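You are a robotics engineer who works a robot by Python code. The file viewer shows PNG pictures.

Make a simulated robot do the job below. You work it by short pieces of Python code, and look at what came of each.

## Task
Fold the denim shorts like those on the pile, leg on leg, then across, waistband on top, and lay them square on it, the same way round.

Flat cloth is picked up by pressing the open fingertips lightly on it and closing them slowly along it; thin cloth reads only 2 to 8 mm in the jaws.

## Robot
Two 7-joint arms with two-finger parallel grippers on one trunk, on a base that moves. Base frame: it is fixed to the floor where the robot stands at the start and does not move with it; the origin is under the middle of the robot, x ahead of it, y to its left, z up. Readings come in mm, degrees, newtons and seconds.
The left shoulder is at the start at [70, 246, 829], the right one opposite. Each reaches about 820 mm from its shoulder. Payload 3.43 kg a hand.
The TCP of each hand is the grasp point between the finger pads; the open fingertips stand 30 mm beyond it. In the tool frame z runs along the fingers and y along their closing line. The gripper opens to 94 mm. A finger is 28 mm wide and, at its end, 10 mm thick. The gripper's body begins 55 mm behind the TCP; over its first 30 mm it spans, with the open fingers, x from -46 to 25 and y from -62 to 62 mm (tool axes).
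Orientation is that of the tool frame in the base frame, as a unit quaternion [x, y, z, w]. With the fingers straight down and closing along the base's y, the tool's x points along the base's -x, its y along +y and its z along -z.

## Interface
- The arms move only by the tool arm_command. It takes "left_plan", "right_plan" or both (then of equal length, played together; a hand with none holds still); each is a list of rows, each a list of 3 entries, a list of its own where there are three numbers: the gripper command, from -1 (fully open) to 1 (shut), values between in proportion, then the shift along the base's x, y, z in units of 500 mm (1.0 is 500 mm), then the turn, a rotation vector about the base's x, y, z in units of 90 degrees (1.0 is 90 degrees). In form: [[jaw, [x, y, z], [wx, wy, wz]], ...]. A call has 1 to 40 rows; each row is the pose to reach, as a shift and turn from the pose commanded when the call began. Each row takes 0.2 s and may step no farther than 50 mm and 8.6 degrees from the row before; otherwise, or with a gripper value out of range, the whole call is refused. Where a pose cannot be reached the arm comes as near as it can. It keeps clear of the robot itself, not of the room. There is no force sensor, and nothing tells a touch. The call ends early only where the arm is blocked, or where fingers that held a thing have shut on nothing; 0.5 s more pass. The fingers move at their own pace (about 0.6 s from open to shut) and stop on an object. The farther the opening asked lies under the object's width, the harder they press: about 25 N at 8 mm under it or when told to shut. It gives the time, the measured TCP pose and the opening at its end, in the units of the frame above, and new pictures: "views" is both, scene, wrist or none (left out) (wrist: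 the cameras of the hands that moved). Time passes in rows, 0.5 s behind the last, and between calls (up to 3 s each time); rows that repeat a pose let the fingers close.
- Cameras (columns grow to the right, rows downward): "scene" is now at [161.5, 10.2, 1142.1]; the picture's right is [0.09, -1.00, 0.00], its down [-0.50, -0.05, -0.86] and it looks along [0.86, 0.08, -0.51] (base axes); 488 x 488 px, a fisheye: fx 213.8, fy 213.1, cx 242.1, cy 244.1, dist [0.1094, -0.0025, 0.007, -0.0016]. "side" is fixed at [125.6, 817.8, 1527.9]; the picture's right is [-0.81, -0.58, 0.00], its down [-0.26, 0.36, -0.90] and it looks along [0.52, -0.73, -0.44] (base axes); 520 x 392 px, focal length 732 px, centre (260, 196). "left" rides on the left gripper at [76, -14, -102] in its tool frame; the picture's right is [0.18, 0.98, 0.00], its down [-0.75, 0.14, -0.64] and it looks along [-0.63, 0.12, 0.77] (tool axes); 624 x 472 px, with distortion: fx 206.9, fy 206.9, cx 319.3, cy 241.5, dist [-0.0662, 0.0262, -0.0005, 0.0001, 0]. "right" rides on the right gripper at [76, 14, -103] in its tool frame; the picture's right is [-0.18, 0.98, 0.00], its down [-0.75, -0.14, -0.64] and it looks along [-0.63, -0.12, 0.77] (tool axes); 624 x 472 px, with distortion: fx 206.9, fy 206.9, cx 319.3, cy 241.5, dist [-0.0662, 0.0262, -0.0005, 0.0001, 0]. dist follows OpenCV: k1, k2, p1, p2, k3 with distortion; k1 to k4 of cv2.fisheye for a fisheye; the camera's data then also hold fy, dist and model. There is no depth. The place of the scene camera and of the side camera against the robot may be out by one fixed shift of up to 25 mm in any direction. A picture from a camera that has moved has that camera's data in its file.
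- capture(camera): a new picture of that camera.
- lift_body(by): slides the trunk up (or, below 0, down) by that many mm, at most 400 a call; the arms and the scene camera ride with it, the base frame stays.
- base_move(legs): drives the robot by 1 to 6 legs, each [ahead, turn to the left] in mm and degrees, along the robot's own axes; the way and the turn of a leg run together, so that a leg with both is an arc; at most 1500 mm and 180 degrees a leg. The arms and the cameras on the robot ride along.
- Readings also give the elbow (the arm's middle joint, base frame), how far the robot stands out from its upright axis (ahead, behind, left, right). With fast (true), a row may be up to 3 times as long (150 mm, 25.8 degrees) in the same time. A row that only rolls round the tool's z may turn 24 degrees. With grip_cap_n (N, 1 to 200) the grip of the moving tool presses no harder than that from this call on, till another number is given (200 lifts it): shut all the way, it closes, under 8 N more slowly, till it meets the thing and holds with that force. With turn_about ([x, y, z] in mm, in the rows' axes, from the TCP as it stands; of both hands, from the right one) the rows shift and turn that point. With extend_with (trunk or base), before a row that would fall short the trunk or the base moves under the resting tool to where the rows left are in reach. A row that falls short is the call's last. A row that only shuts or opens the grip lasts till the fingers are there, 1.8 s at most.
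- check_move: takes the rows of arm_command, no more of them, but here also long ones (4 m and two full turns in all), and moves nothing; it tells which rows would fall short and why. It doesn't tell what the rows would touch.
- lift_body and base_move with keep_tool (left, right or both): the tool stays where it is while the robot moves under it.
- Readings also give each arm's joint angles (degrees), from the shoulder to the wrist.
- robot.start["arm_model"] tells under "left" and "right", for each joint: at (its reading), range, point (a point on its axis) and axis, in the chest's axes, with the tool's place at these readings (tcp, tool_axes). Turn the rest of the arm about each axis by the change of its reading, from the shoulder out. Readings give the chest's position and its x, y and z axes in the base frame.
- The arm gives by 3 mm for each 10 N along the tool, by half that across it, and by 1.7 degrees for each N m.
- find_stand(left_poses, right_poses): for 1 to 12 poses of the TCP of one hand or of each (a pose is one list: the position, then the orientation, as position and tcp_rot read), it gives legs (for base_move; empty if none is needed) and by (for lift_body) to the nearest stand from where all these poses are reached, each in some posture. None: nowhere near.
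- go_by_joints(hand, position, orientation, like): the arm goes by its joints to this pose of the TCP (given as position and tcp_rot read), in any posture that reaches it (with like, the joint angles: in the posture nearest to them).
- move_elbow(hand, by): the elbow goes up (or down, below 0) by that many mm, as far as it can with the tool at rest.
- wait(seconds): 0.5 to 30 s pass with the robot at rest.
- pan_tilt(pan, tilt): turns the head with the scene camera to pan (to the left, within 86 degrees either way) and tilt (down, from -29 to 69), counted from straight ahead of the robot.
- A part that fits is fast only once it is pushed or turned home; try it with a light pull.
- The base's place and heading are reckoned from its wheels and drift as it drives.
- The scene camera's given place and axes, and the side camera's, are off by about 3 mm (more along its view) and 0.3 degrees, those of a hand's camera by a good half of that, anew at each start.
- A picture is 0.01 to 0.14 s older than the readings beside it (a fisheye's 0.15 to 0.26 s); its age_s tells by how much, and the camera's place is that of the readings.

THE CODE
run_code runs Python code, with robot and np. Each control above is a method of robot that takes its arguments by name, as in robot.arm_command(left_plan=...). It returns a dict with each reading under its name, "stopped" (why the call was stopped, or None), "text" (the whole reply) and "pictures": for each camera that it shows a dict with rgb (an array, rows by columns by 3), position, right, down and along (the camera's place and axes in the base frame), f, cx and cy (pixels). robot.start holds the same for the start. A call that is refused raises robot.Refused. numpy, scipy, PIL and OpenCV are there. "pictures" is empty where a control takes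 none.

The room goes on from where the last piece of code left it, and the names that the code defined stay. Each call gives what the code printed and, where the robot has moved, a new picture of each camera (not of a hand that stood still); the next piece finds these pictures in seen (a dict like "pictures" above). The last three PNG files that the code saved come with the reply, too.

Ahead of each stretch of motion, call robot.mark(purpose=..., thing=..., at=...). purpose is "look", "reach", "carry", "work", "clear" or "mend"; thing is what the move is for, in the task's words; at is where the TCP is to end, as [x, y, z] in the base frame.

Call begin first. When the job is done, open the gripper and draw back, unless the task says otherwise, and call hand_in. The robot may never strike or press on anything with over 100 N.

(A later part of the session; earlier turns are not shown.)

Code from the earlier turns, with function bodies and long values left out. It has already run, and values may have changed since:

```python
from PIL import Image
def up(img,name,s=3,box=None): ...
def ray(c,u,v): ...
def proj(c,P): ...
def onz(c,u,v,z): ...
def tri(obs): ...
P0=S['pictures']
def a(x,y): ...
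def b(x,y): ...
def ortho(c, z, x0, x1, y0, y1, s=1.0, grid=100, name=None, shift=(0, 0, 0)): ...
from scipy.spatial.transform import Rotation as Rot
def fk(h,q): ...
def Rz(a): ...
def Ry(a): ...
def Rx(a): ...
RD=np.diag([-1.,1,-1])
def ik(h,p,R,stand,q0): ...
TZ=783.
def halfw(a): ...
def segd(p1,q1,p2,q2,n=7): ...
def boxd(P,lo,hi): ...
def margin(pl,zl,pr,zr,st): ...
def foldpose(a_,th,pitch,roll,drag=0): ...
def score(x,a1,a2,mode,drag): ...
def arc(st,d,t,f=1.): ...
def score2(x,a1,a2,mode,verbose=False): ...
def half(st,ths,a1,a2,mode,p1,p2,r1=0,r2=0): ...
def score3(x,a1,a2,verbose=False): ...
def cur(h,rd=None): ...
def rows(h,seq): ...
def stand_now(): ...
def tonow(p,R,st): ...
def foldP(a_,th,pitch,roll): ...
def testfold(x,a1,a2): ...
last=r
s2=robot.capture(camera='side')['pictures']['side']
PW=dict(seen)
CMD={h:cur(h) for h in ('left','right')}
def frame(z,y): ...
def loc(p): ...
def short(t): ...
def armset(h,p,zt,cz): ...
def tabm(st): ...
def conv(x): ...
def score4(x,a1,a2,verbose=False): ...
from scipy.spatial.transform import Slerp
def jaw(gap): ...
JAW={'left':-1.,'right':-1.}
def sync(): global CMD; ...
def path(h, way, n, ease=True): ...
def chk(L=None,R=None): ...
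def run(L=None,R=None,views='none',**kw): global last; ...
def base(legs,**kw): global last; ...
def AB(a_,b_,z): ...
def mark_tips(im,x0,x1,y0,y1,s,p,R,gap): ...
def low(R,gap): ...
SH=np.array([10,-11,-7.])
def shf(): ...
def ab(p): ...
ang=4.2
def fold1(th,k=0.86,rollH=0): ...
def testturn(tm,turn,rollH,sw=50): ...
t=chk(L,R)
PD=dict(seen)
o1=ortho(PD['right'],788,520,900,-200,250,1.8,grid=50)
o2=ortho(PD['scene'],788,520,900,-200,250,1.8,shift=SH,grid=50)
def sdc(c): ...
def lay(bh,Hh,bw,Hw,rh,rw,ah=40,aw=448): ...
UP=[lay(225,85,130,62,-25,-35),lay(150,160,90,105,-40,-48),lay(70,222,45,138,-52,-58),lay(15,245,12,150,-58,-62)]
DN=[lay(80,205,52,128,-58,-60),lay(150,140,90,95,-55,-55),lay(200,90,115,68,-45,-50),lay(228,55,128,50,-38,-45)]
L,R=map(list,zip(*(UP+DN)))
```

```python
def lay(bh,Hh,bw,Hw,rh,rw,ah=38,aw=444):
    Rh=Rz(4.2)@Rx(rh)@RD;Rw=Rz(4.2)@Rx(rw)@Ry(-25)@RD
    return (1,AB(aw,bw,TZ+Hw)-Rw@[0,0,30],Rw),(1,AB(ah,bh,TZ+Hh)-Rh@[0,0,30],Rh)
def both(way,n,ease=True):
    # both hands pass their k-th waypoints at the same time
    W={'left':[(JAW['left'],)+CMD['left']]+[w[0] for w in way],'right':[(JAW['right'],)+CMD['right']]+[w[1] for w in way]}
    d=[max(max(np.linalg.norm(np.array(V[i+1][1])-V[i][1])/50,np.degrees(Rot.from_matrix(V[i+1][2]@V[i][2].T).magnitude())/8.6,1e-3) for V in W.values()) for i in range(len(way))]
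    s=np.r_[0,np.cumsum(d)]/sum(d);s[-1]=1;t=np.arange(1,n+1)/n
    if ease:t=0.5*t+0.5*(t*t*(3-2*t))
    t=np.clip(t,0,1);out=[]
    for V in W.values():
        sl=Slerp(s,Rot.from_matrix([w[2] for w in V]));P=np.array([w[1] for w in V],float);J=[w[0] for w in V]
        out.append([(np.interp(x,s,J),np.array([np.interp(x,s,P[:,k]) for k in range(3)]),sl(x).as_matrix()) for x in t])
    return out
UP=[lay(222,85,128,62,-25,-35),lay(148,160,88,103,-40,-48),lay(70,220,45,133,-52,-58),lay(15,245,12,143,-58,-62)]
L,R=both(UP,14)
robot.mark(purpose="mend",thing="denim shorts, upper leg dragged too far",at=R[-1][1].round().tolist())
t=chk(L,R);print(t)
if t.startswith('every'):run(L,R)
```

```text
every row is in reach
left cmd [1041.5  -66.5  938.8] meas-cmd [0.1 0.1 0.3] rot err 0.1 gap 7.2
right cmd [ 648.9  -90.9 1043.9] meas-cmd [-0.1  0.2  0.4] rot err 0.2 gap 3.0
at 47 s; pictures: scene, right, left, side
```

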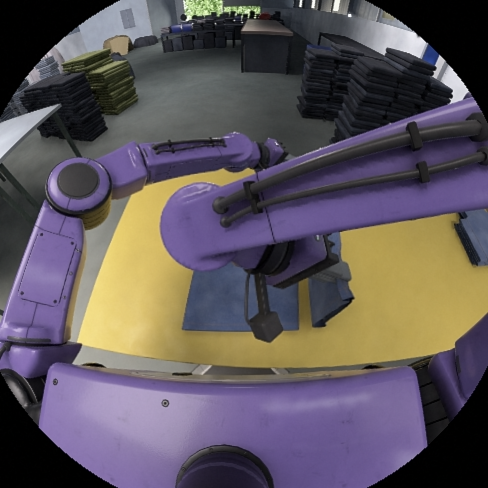

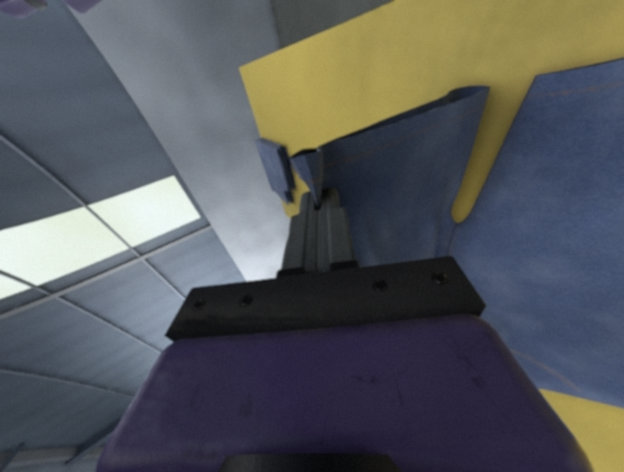

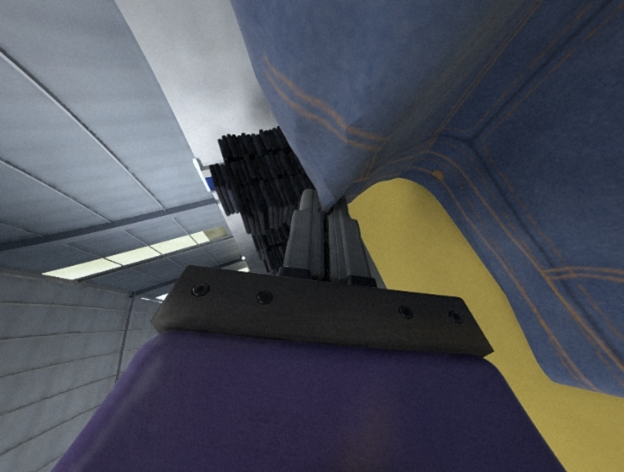

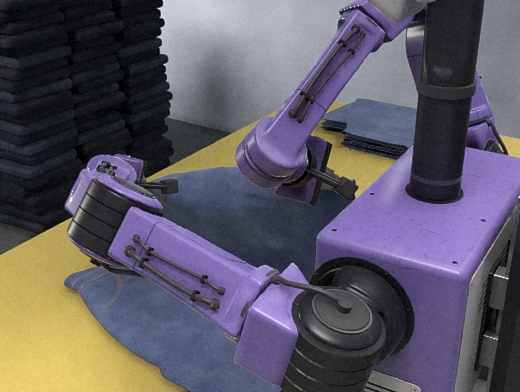

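```python
PE=dict(seen)
k=dict(ah=41,aw=443)
DN=[lay(85,212,54,126,-58,-60,**k),lay(150,150,90,97,-55,-56,**k),lay(196,95,113,70,-48,-52,**k)]
L,R=both(DN,10)
robot.mark(purpose="work",thing="denim shorts, fold leg on leg",at=R[-1][1].round().tolist())
t=chk(L,R);print(t)
if t.startswith('every'):run(L,R)
def caps():return {k:robot.capture(camera=k)['pictures'][k] for k in ('scene','left','right','side')}
PF=caps()
o1=ortho(PF['right'],790,520,1150,-200,250,1.5,grid=50);o2=ortho(PF['scene'],790,520,1150,-200,250,1.5,shift=SH,grid=50)
Image.fromarray(np.hstack([o1,o2])).save('o1.png')
```

```text
every row is in reach
left cmd [1033.3   31.6  869.7] meas-cmd [-0.2  0.1  0.1] rot err 0.2 gap 7.2
right cmd [638.9  86.7 898.1] meas-cmd [-0.5  0.3  0.1] rot err 0.3 gap 3.0
at 51 s; pictures: scene, right, left, side, o1.png
```

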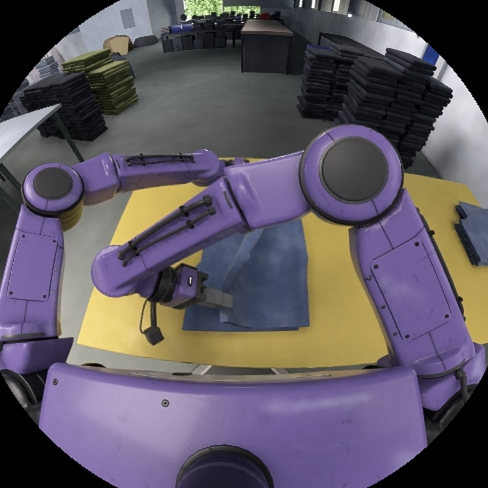

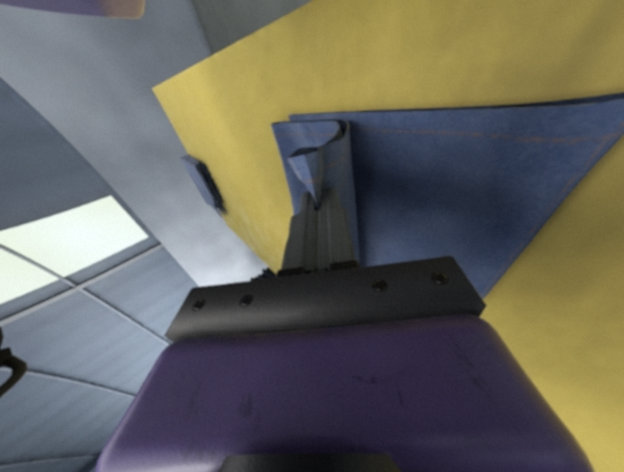

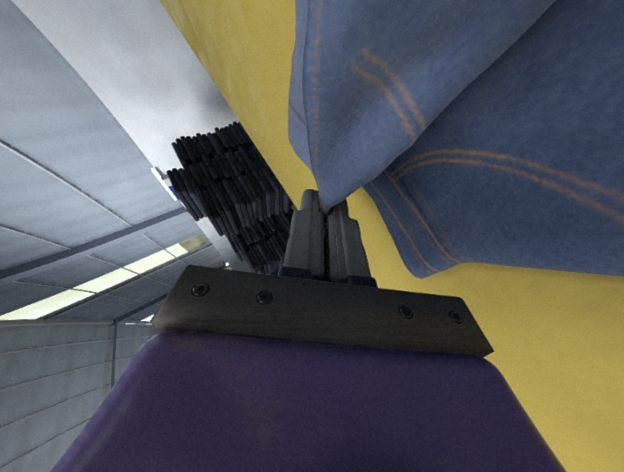

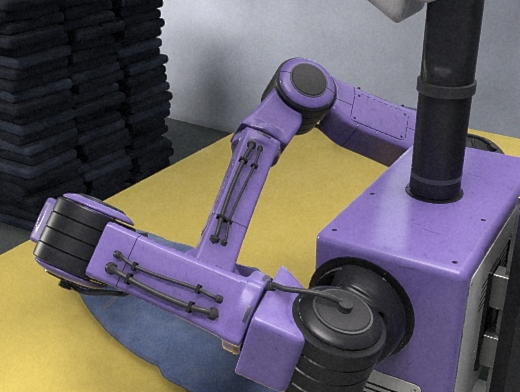

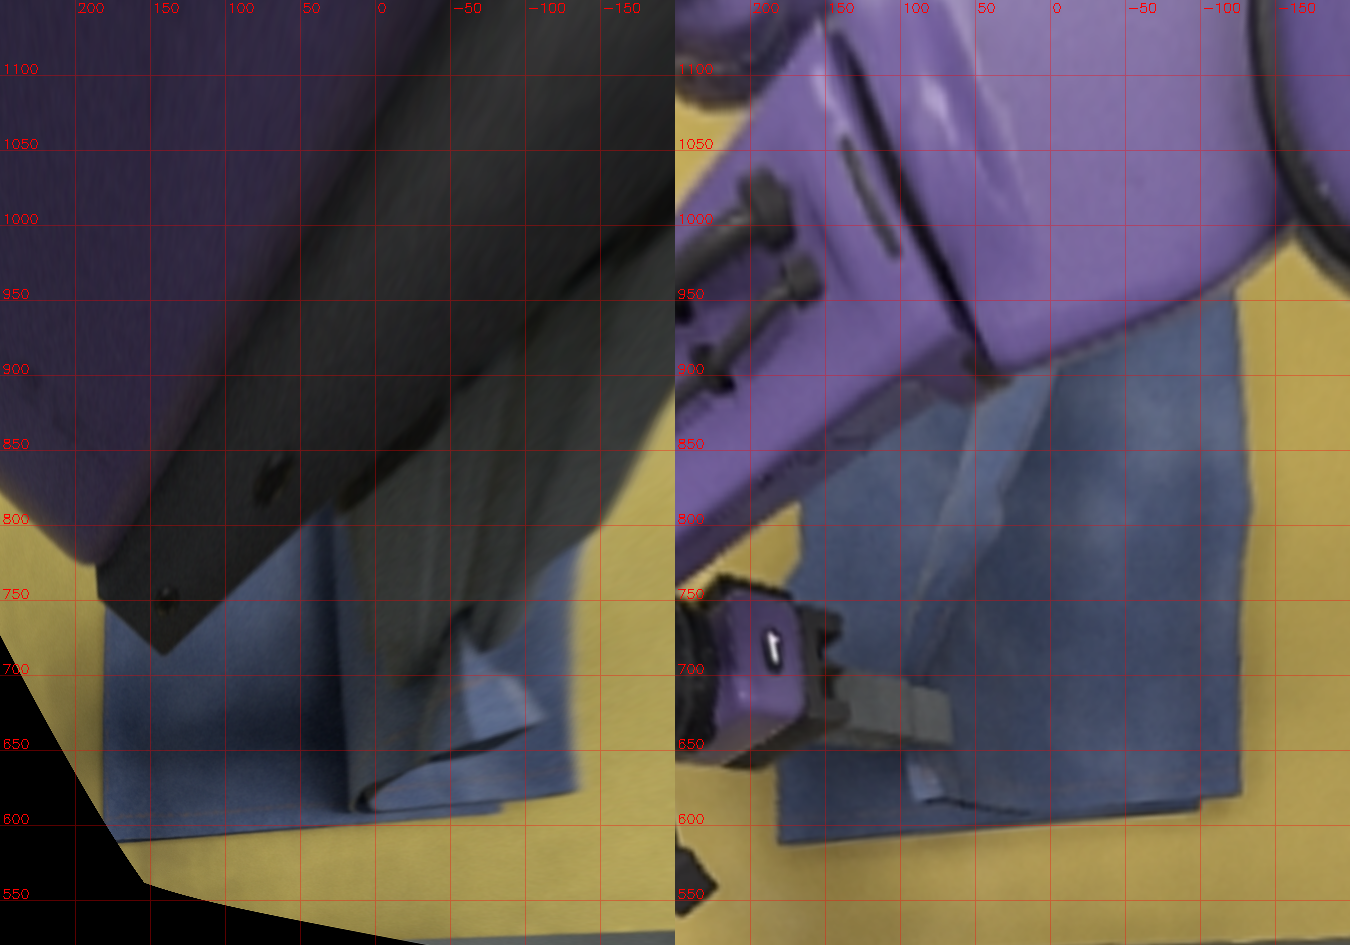

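```python
k=dict(ah=39,aw=442)
for rh in (-44,-40,-36):
    L,R=both([lay(240,70,134,56,rh,-50,**k)],5)
    t=chk(L,R);print(rh,t)
    if t.startswith('every'):break
robot.mark(purpose="work",thing="denim shorts, fold leg on leg",at=R[-1][1].round().tolist())
if t.startswith('every'):run(L,R)
PF=caps()
o1=ortho(PF['right'],790,520,1150,-200,250,1.5,grid=50);o2=ortho(PF['scene'],790,520,1150,-200,250,1.5,shift=SH,grid=50)
Image.fromarray(np.hstack([o1,o2])).save('o1.png')
```

```text
-44 every row is in reach
left cmd [1030.8   51.9  856.5] meas-cmd [0.1 0.3 0.6] rot err 0.2 gap 7.2
right cmd [633.8 129.  874.6] meas-cmd [ 0.4 -0.2  0.3] rot err 0.2 gap 3.0
at 53 s; pictures: scene, right, left, side, o1.png
```

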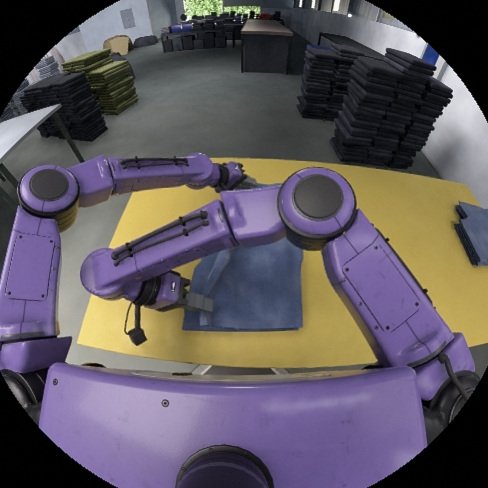

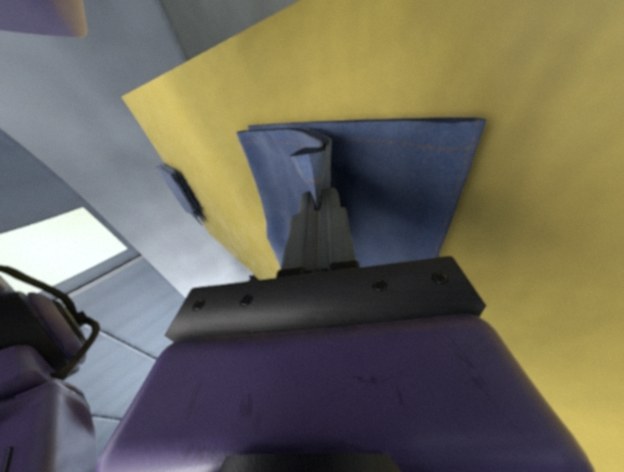

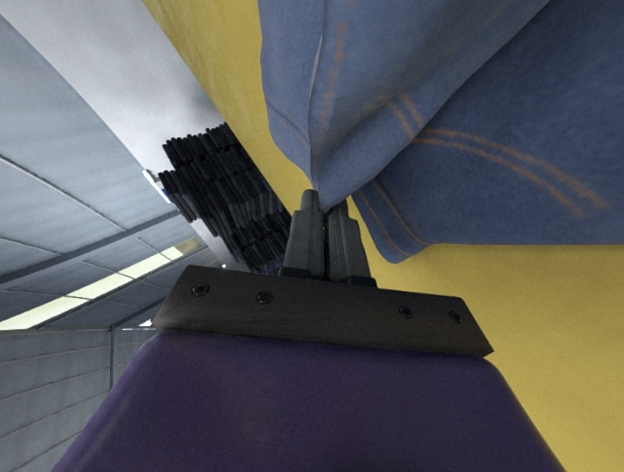

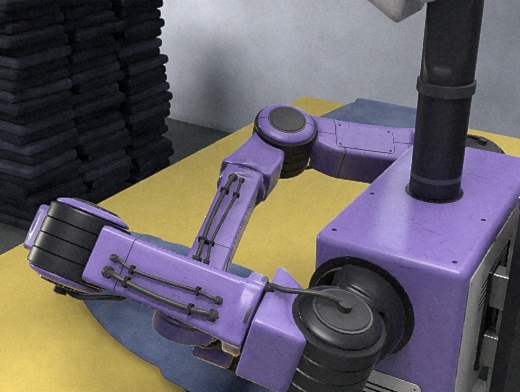

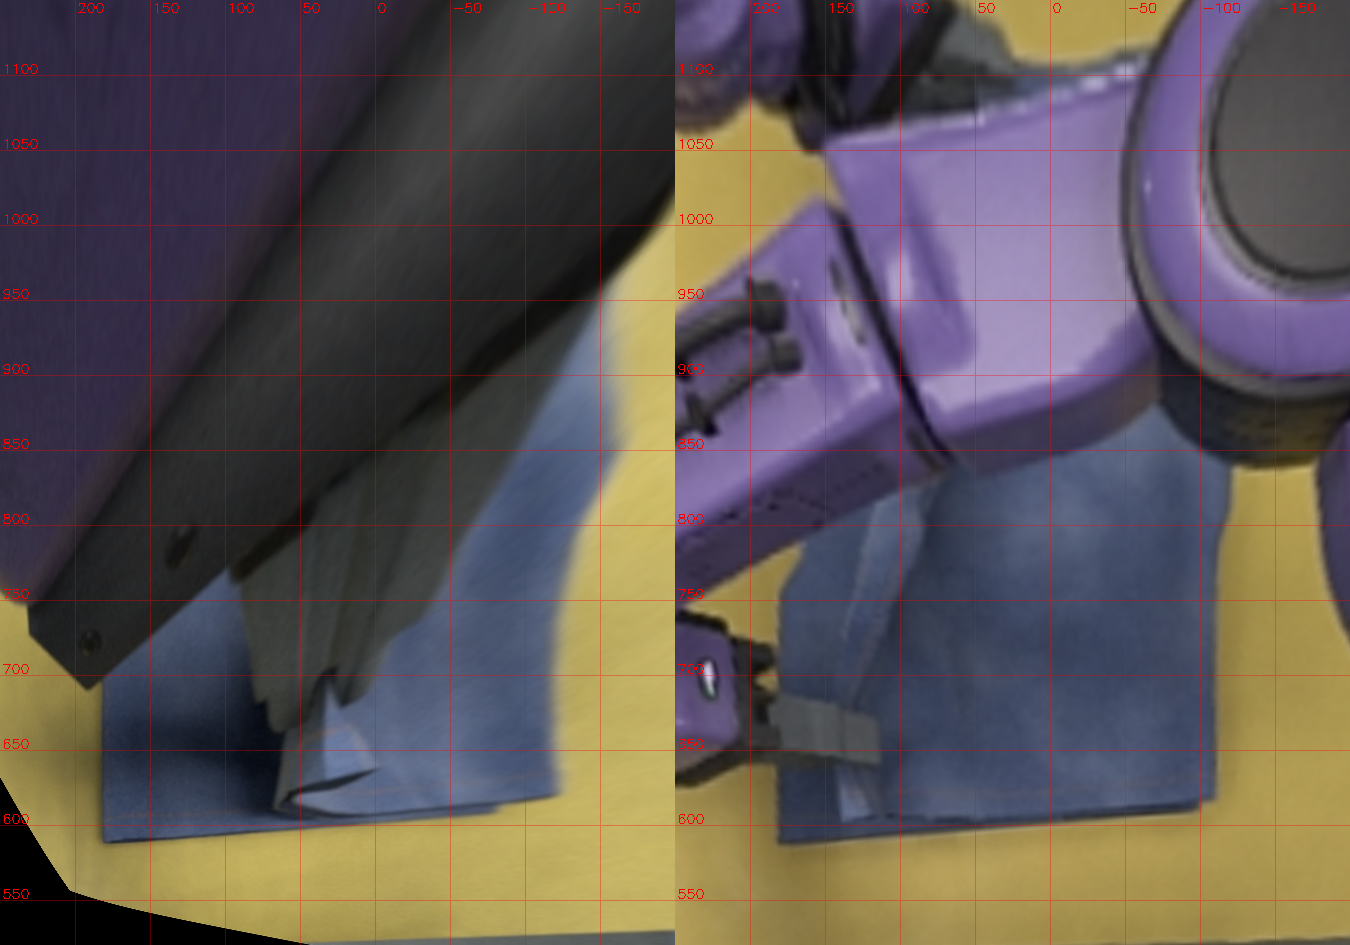

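```python
k=dict(ah=37,aw=442)
def wj(w,g):return tuple((jaw(g),)+x[1:] for x in w)
for rh in (-42,-38,-34,-30):
    L,R=both([lay(270,44,153,40,rh,-48,**k)],4)
    L2=list(L);R2=list(R)
    for g in (22,40,40):
        l_,r_=wj(lay(270,44,153,40,rh,-48,**k),g);L2.append(l_);R2.append(r_)
    OUT=[wj(lay(270+80*f,44-6*f+25*f**3,153+80*f,40+25*f**3,rh+(-8-rh)*f,-48+22*f,**k),40+10*f) for f in (.12,.28,.46,.64,.82,1)]
    for l_,r_ in OUT:L2.append(l_);R2.append(r_)
    t=chk(L2,R2);print(rh,t)
    if t.startswith('every'):break
```

```text
-42 right hand would fall short: row 1, 2, 3, 4, 5, 6, 7, 8 (row 1: the arm would meet the robot's body; short by 8.0 mm and 0.0 degrees; the last pose is in reach with the trunk moved by 50.0 mm; with extend_with the robot looks for a place from which the rows are in reach)
-38 right hand would fall short: row 3, 4, 5, 6, 7 (row 3: the arm would meet the robot's body; short by 8.0 mm and 1.0 degrees; the last pose is in reach with the trunk moved by 50.0 mm; with extend_with the robot looks for a place from which the rows are in reach)
-34 every row is in reach
at 53 s; pictures: scene, side
```

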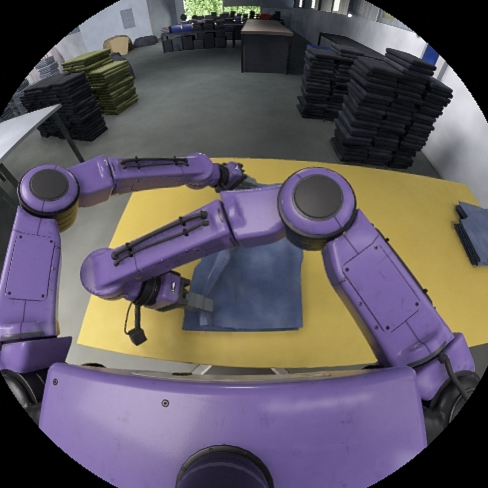

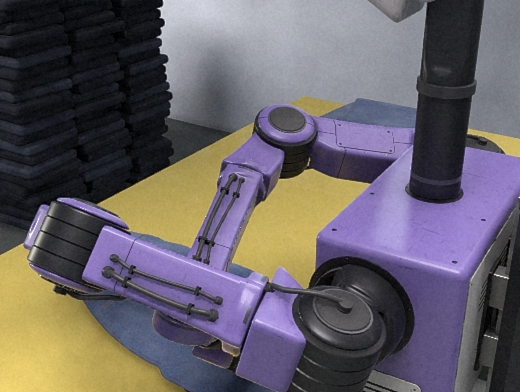

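```python
rh=-34
robot.mark(purpose="work",thing="denim shorts, fold leg on leg",at=lay(266,46,153,40,rh,-48,**k)[1][1].round().tolist())
L,R=both([lay(266,46,153,40,rh,-48,**k)],4);run(L,R)
seq=[wj(lay(266,46,153,40,rh,-48,**k),g) for g in (40,40)]+[wj(lay(266+84*f,46-10*f+29*f**3,153+80*f,40+25*f**3,rh+(-8-rh)*f,-48+22*f,**k),40+10*f) for f in (.08,.24,.44,.64,.84,1)]
L,R=map(list,zip(*seq))
robot.mark(purpose="clear",thing="denim shorts",at=R[-1][1].round().tolist())
run(L,R)
PF=caps()
o1=ortho(PF['right'],790,520,1150,-200,250,1.5,grid=50);o2=ortho(PF['scene'],790,520,1150,-200,250,1.5,shift=SH,grid=50)
Image.fromarray(np.hstack([o1,o2])).save('o1.png')
```

```text
left cmd [1029.5   70.2  841.2] meas-cmd [ 0.1 -0.2  0.6] rot err 0.3 gap 7.2
right cmd [630.2 150.7 853.9] meas-cmd [0.1 0.2 0.1] rot err 0.3 gap 3.0
left cmd [1024.2  141.7  872.4] meas-cmd [-0.3  1.   0.1] rot err 0.2 gap 48.3
right cmd [625.  221.9 877.7] meas-cmd [0.1 0.3 0.2] rot err 0.2 gap 50.2
at 57 s; pictures: scene, right, left, side, o1.png
```

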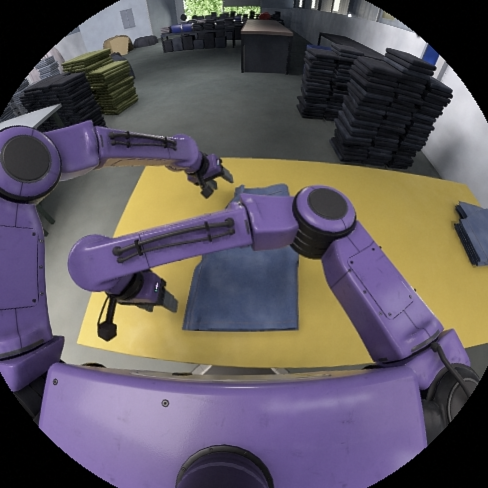

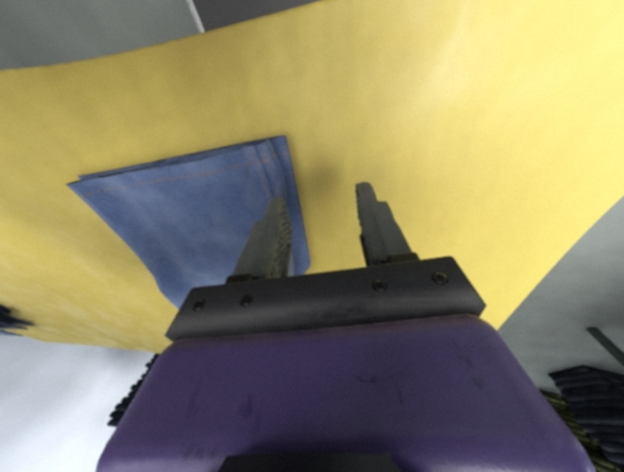

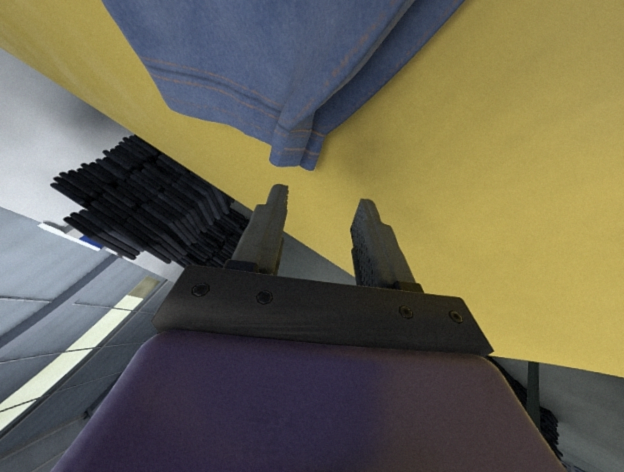

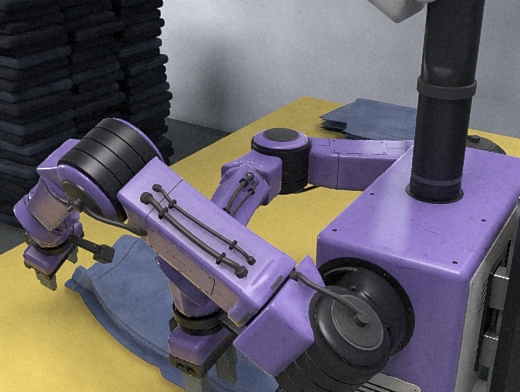

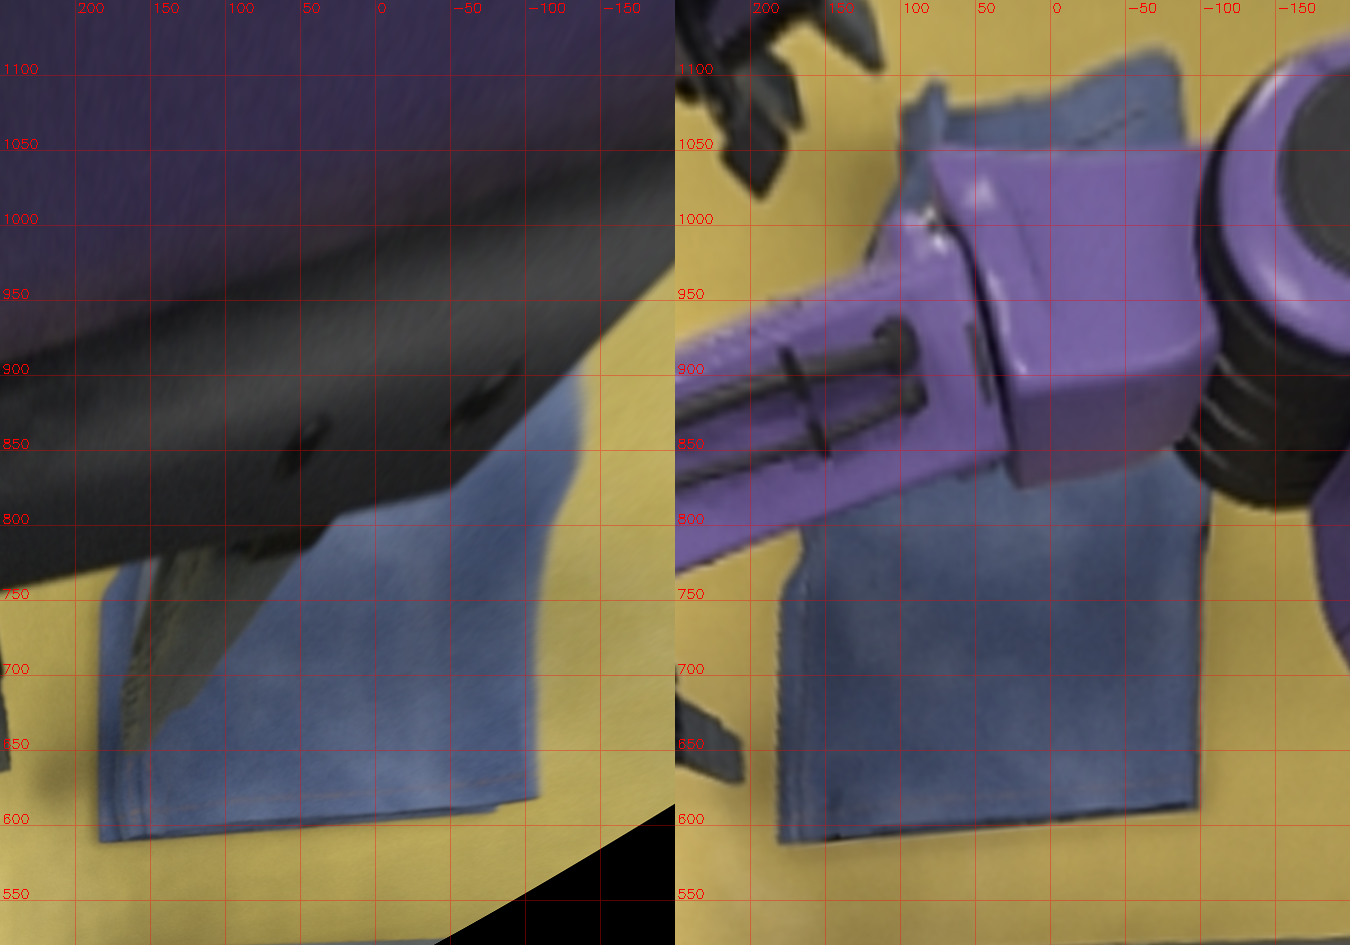

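```python
up(PF['side']['rgb'],'side.png',6,(40,220,290,392))
up(PF['left']['rgb'],'l.png',4,(80,0,480,220))
up(PF['right']['rgb'],'r.png',5,(50,110,350,320))
```

```text
at 57 s; pictures: side.png, l.png, r.png
```

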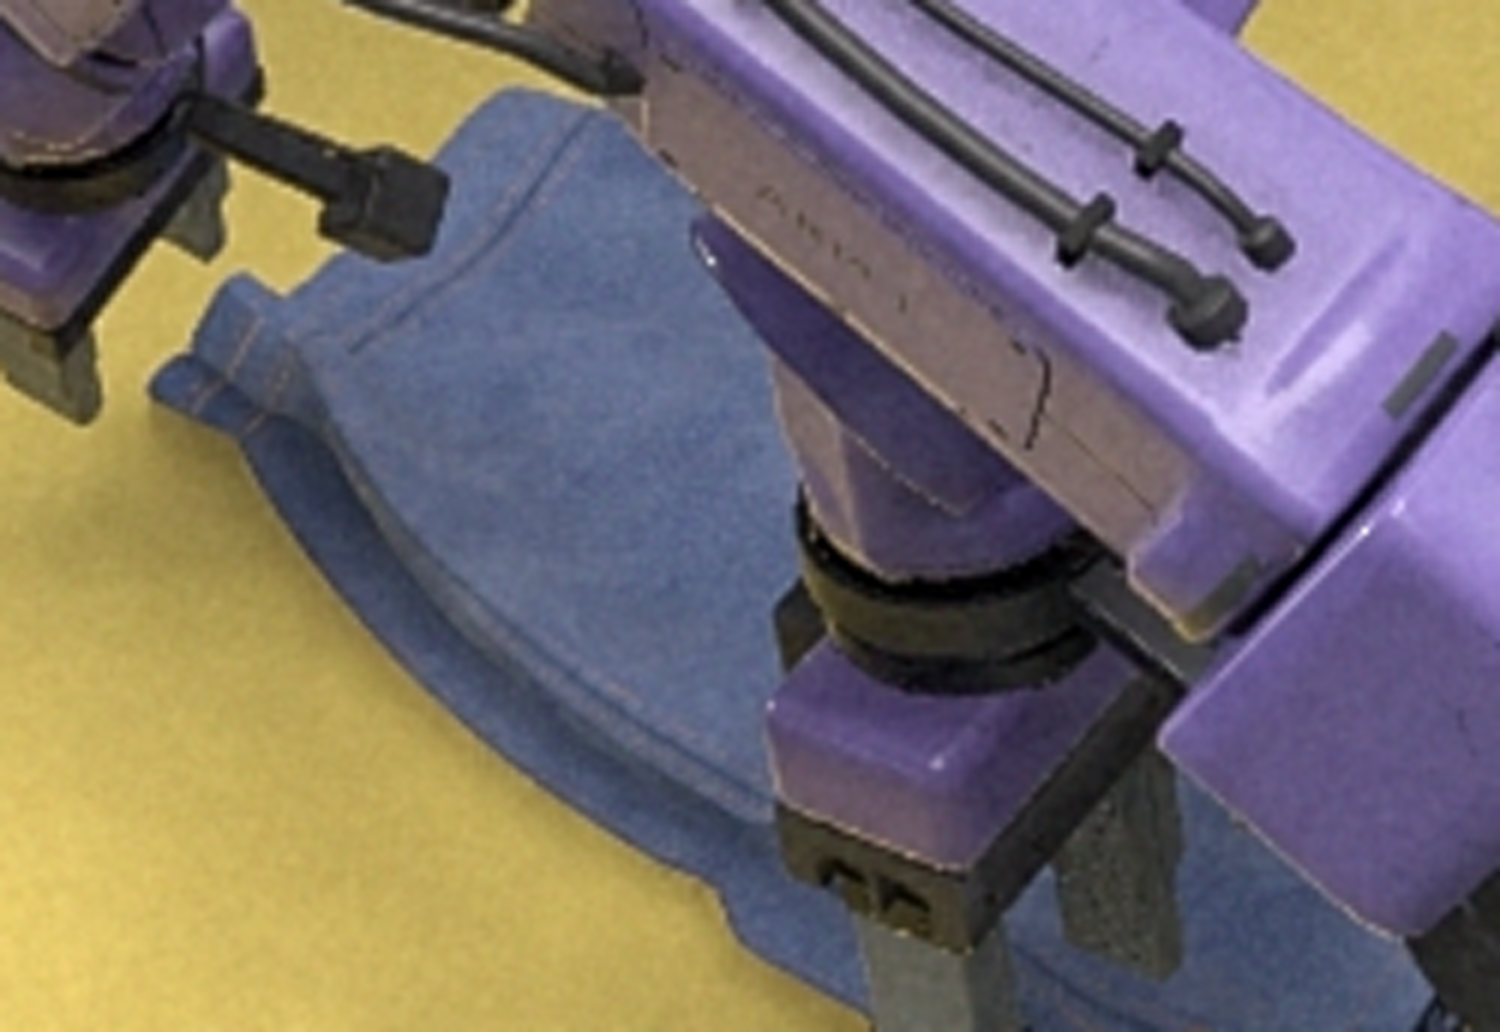

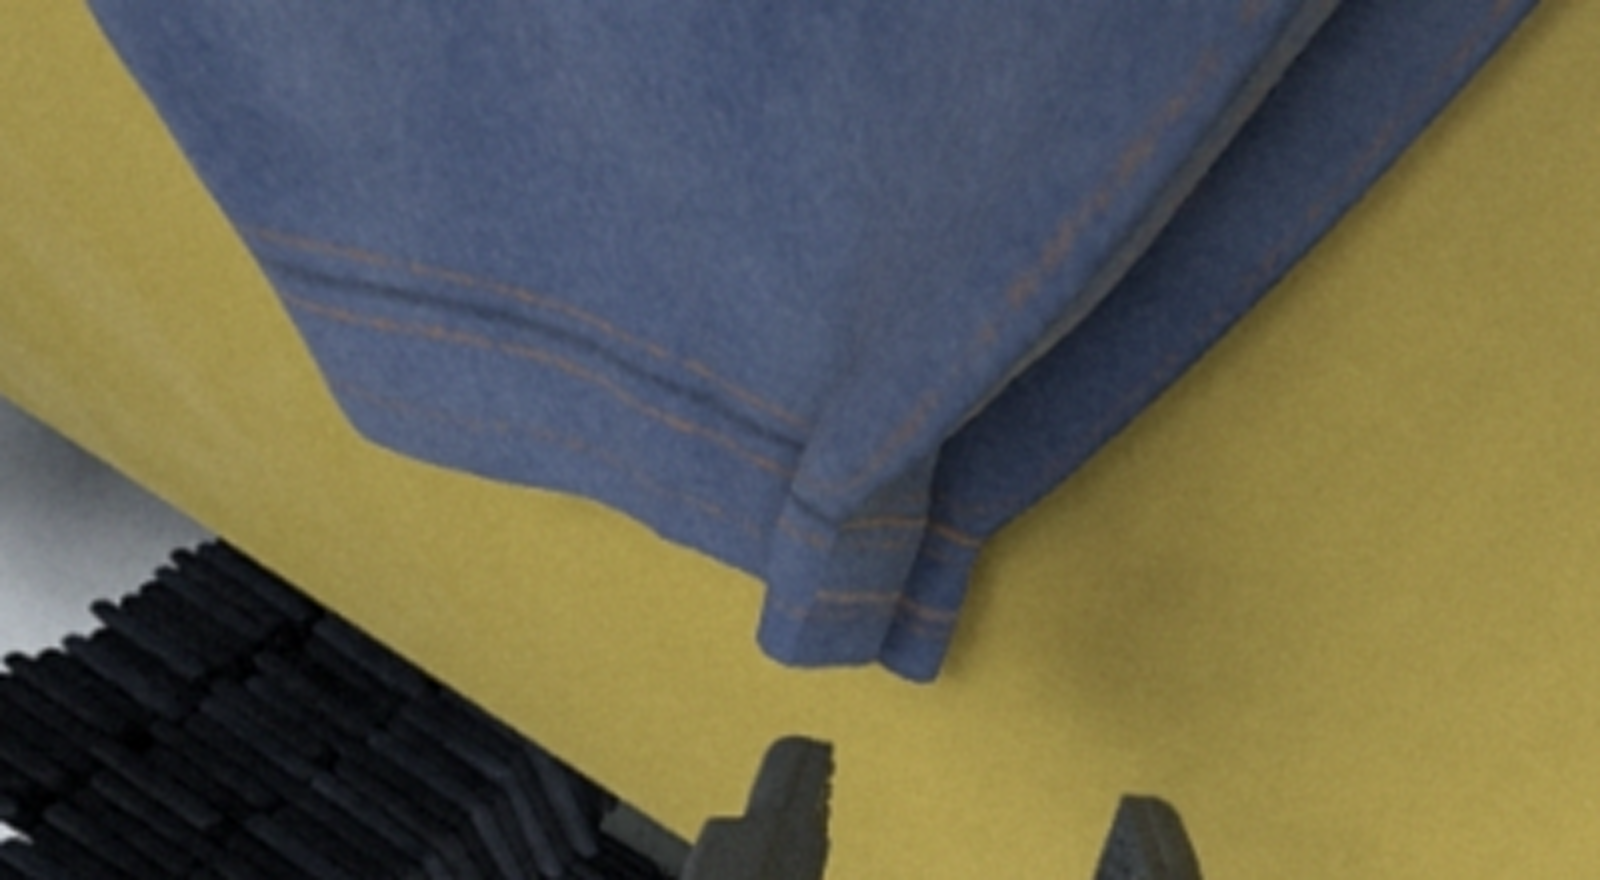

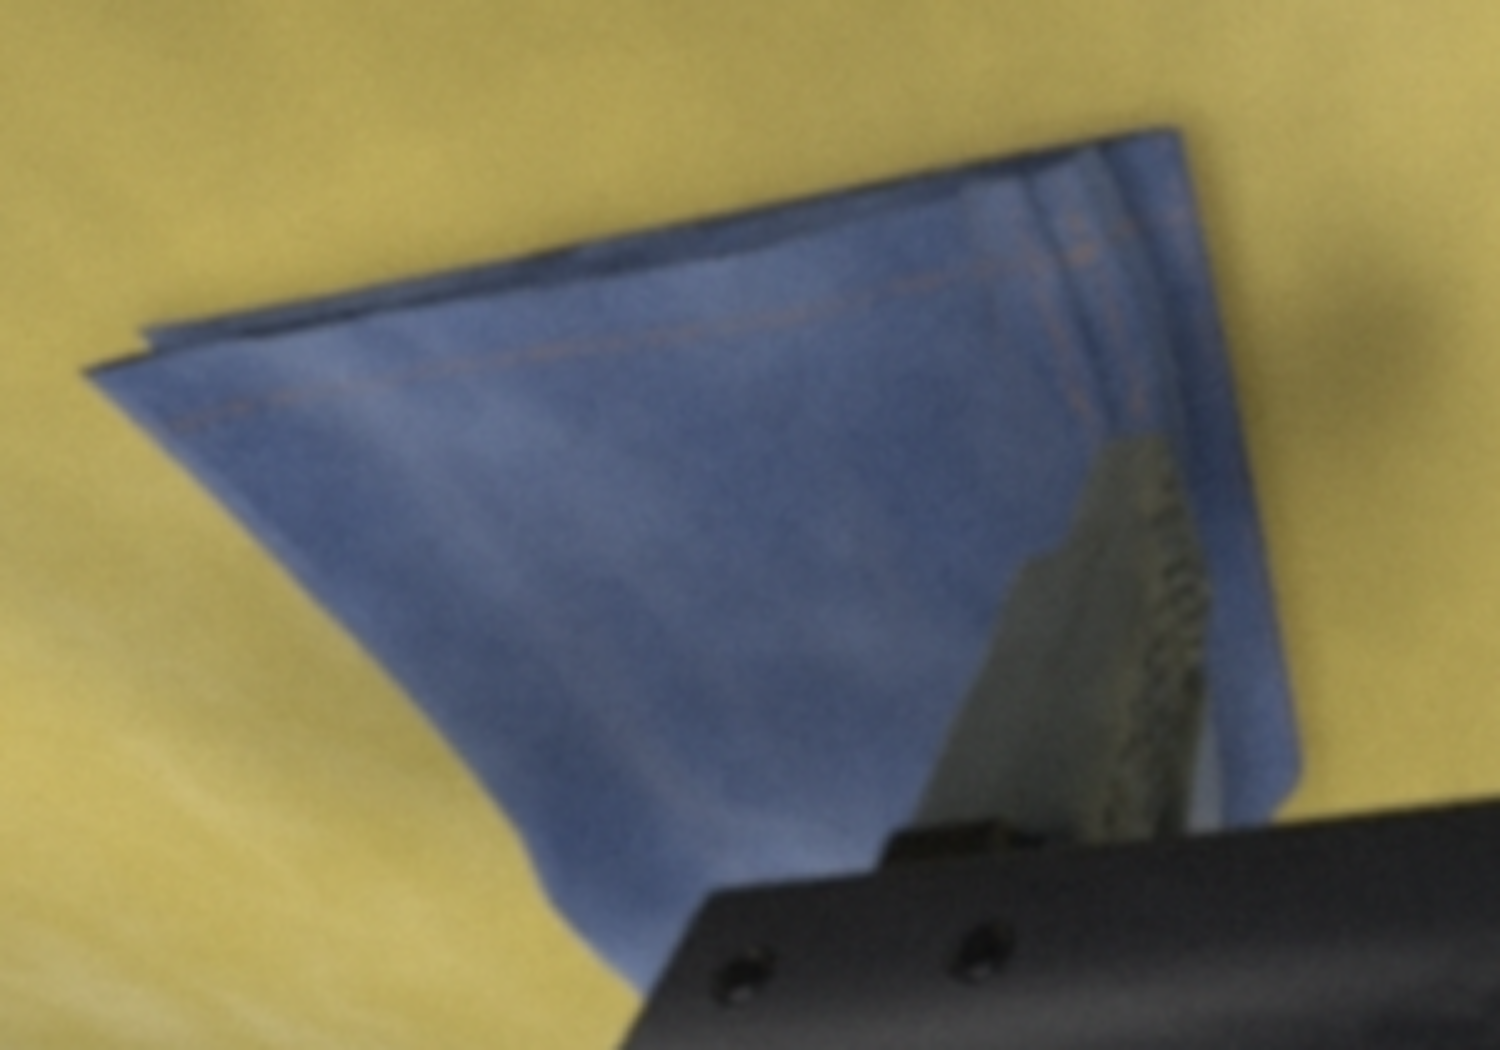

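```python
up(P0['side']['rgb'],'a.png',8,(310,85,460,170));up(s2['rgb'],'side_pile.png',10,(310,85,460,170))
up(PW['right']['rgb'],'r.png',10,(45,185,175,280))
def hand2(h,a_,b_,H,roll,V=15):
    # closing line along the shorts; roll>0: fingers point away from the robot
    if h=='left':Rm=Rz(ang)@Ry(-roll)@Rx(-V)@Rz(-90)@RD
    else:Rm=Rz(ang)@Ry(-roll)@Rx(V)@Rz(90)@RD
    return AB(a_,b_,TZ+H)-Rm@[0,0,30],Rm
def w2(g,a_,H,roll,bl=152,br=45,V=15):return (jaw(g),)+hand2('left',a_,bl,H,roll,V),(jaw(g),)+hand2('right',a_,br,H,roll,V)
print(hand2('left',448,152,0,-8)[1].round(2),hand2('right',448,45,0,-8)[1].round(2))
N=stand_now()
for fw,V in [(100,15),(100,20),(80,20)]:
    S1=arc(N,fw,0);S2=arc(N,fw-230,0)
    seq=[(w2(75,380,150,0,190,0,V),S1),(w2(75,448,70,-8,V=V),S1),(w2(75,448,5,-8,V=V),S1),(w2(0,425,8,-18,V=V),S1),(w2(0,400,90,-5,V=V),S1),(w2(0,335,160,15,V=V),S1),(w2(0,105,160,15,V=V),S2),(w2(0,70,110,45,V=V),S2),(w2(0,40,65,55,V=V),S2),(w2(40,-50,70,45,V=V),S2)]
    L=[(w[0][0],)+tonow(*w[0][1:],st) for w,st in seq];R=[(w[1][0],)+tonow(*w[1][1:],st) for w,st in seq]
    print(fw,V,chk(L,R))
```

```text
[[-0.11  0.99 -0.12]
 [ 0.96  0.07 -0.27]
 [-0.26 -0.14 -0.96]] [[ 0.03 -0.99 -0.15]
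 [-0.97 -0.07  0.25]
 [-0.26  0.14 -0.96]]
100 15 left hand would fall short: row 10 (row 10: joint 4 at its end (1 is at the shoulder); short by 31.0 mm and 3.0 degrees; the last pose is in reach with the trunk moved by -250.0 mm; with extend_with the robot looks for a place from which the rows are in reach)
right hand would fall short: row 8, 9, 10 (row 8: joint 4 at its end (1 is at the shoulder); short by 25.0 mm and 10.0 degrees; the last pose is in reach with the trunk moved by 200.0 mm; with extend_with the robot looks for a place from which the rows are in reach)
100 20 left hand would fall short: row 10 (row 10: joint 4 at its end (1 is at the shoulder); short by 55.0 mm and 7.0 degrees; the last pose is in reach with the trunk moved by -250.0 mm; with extend_with the robot looks for a place from which the rows are in reach)
right hand would fall short: row 8, 9, 10 (row 8: joint 4 at its end (1 is at the shoulder); short by 25.0 mm and 10.0 degrees; the last pose is in reach with the trunk moved by 200.0 mm; with extend_with the robot looks for a place from which the rows are in reach)
80 20 left hand would fall short: row 10 (row 10: joint 4 at its end (1 is at the shoulder); short by 34.0 mm and 4.0 degrees; the last pose is in reach with the trunk moved by 50.0 mm; with extend_with the robot looks for a place from which the rows are in reach)
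right hand would fall short: row 8, 9, 10 (row 8: joint 4 at its end (1 is at the shoulder); short by 13.0 mm and 5.0 degrees; the last pose is in reach with the trunk moved by 200.0 mm; with extend_with the robot looks for a place from which the rows are in reach)
at 57 s; pictures: scene, side, a.png, side_pile.png, r.png
```

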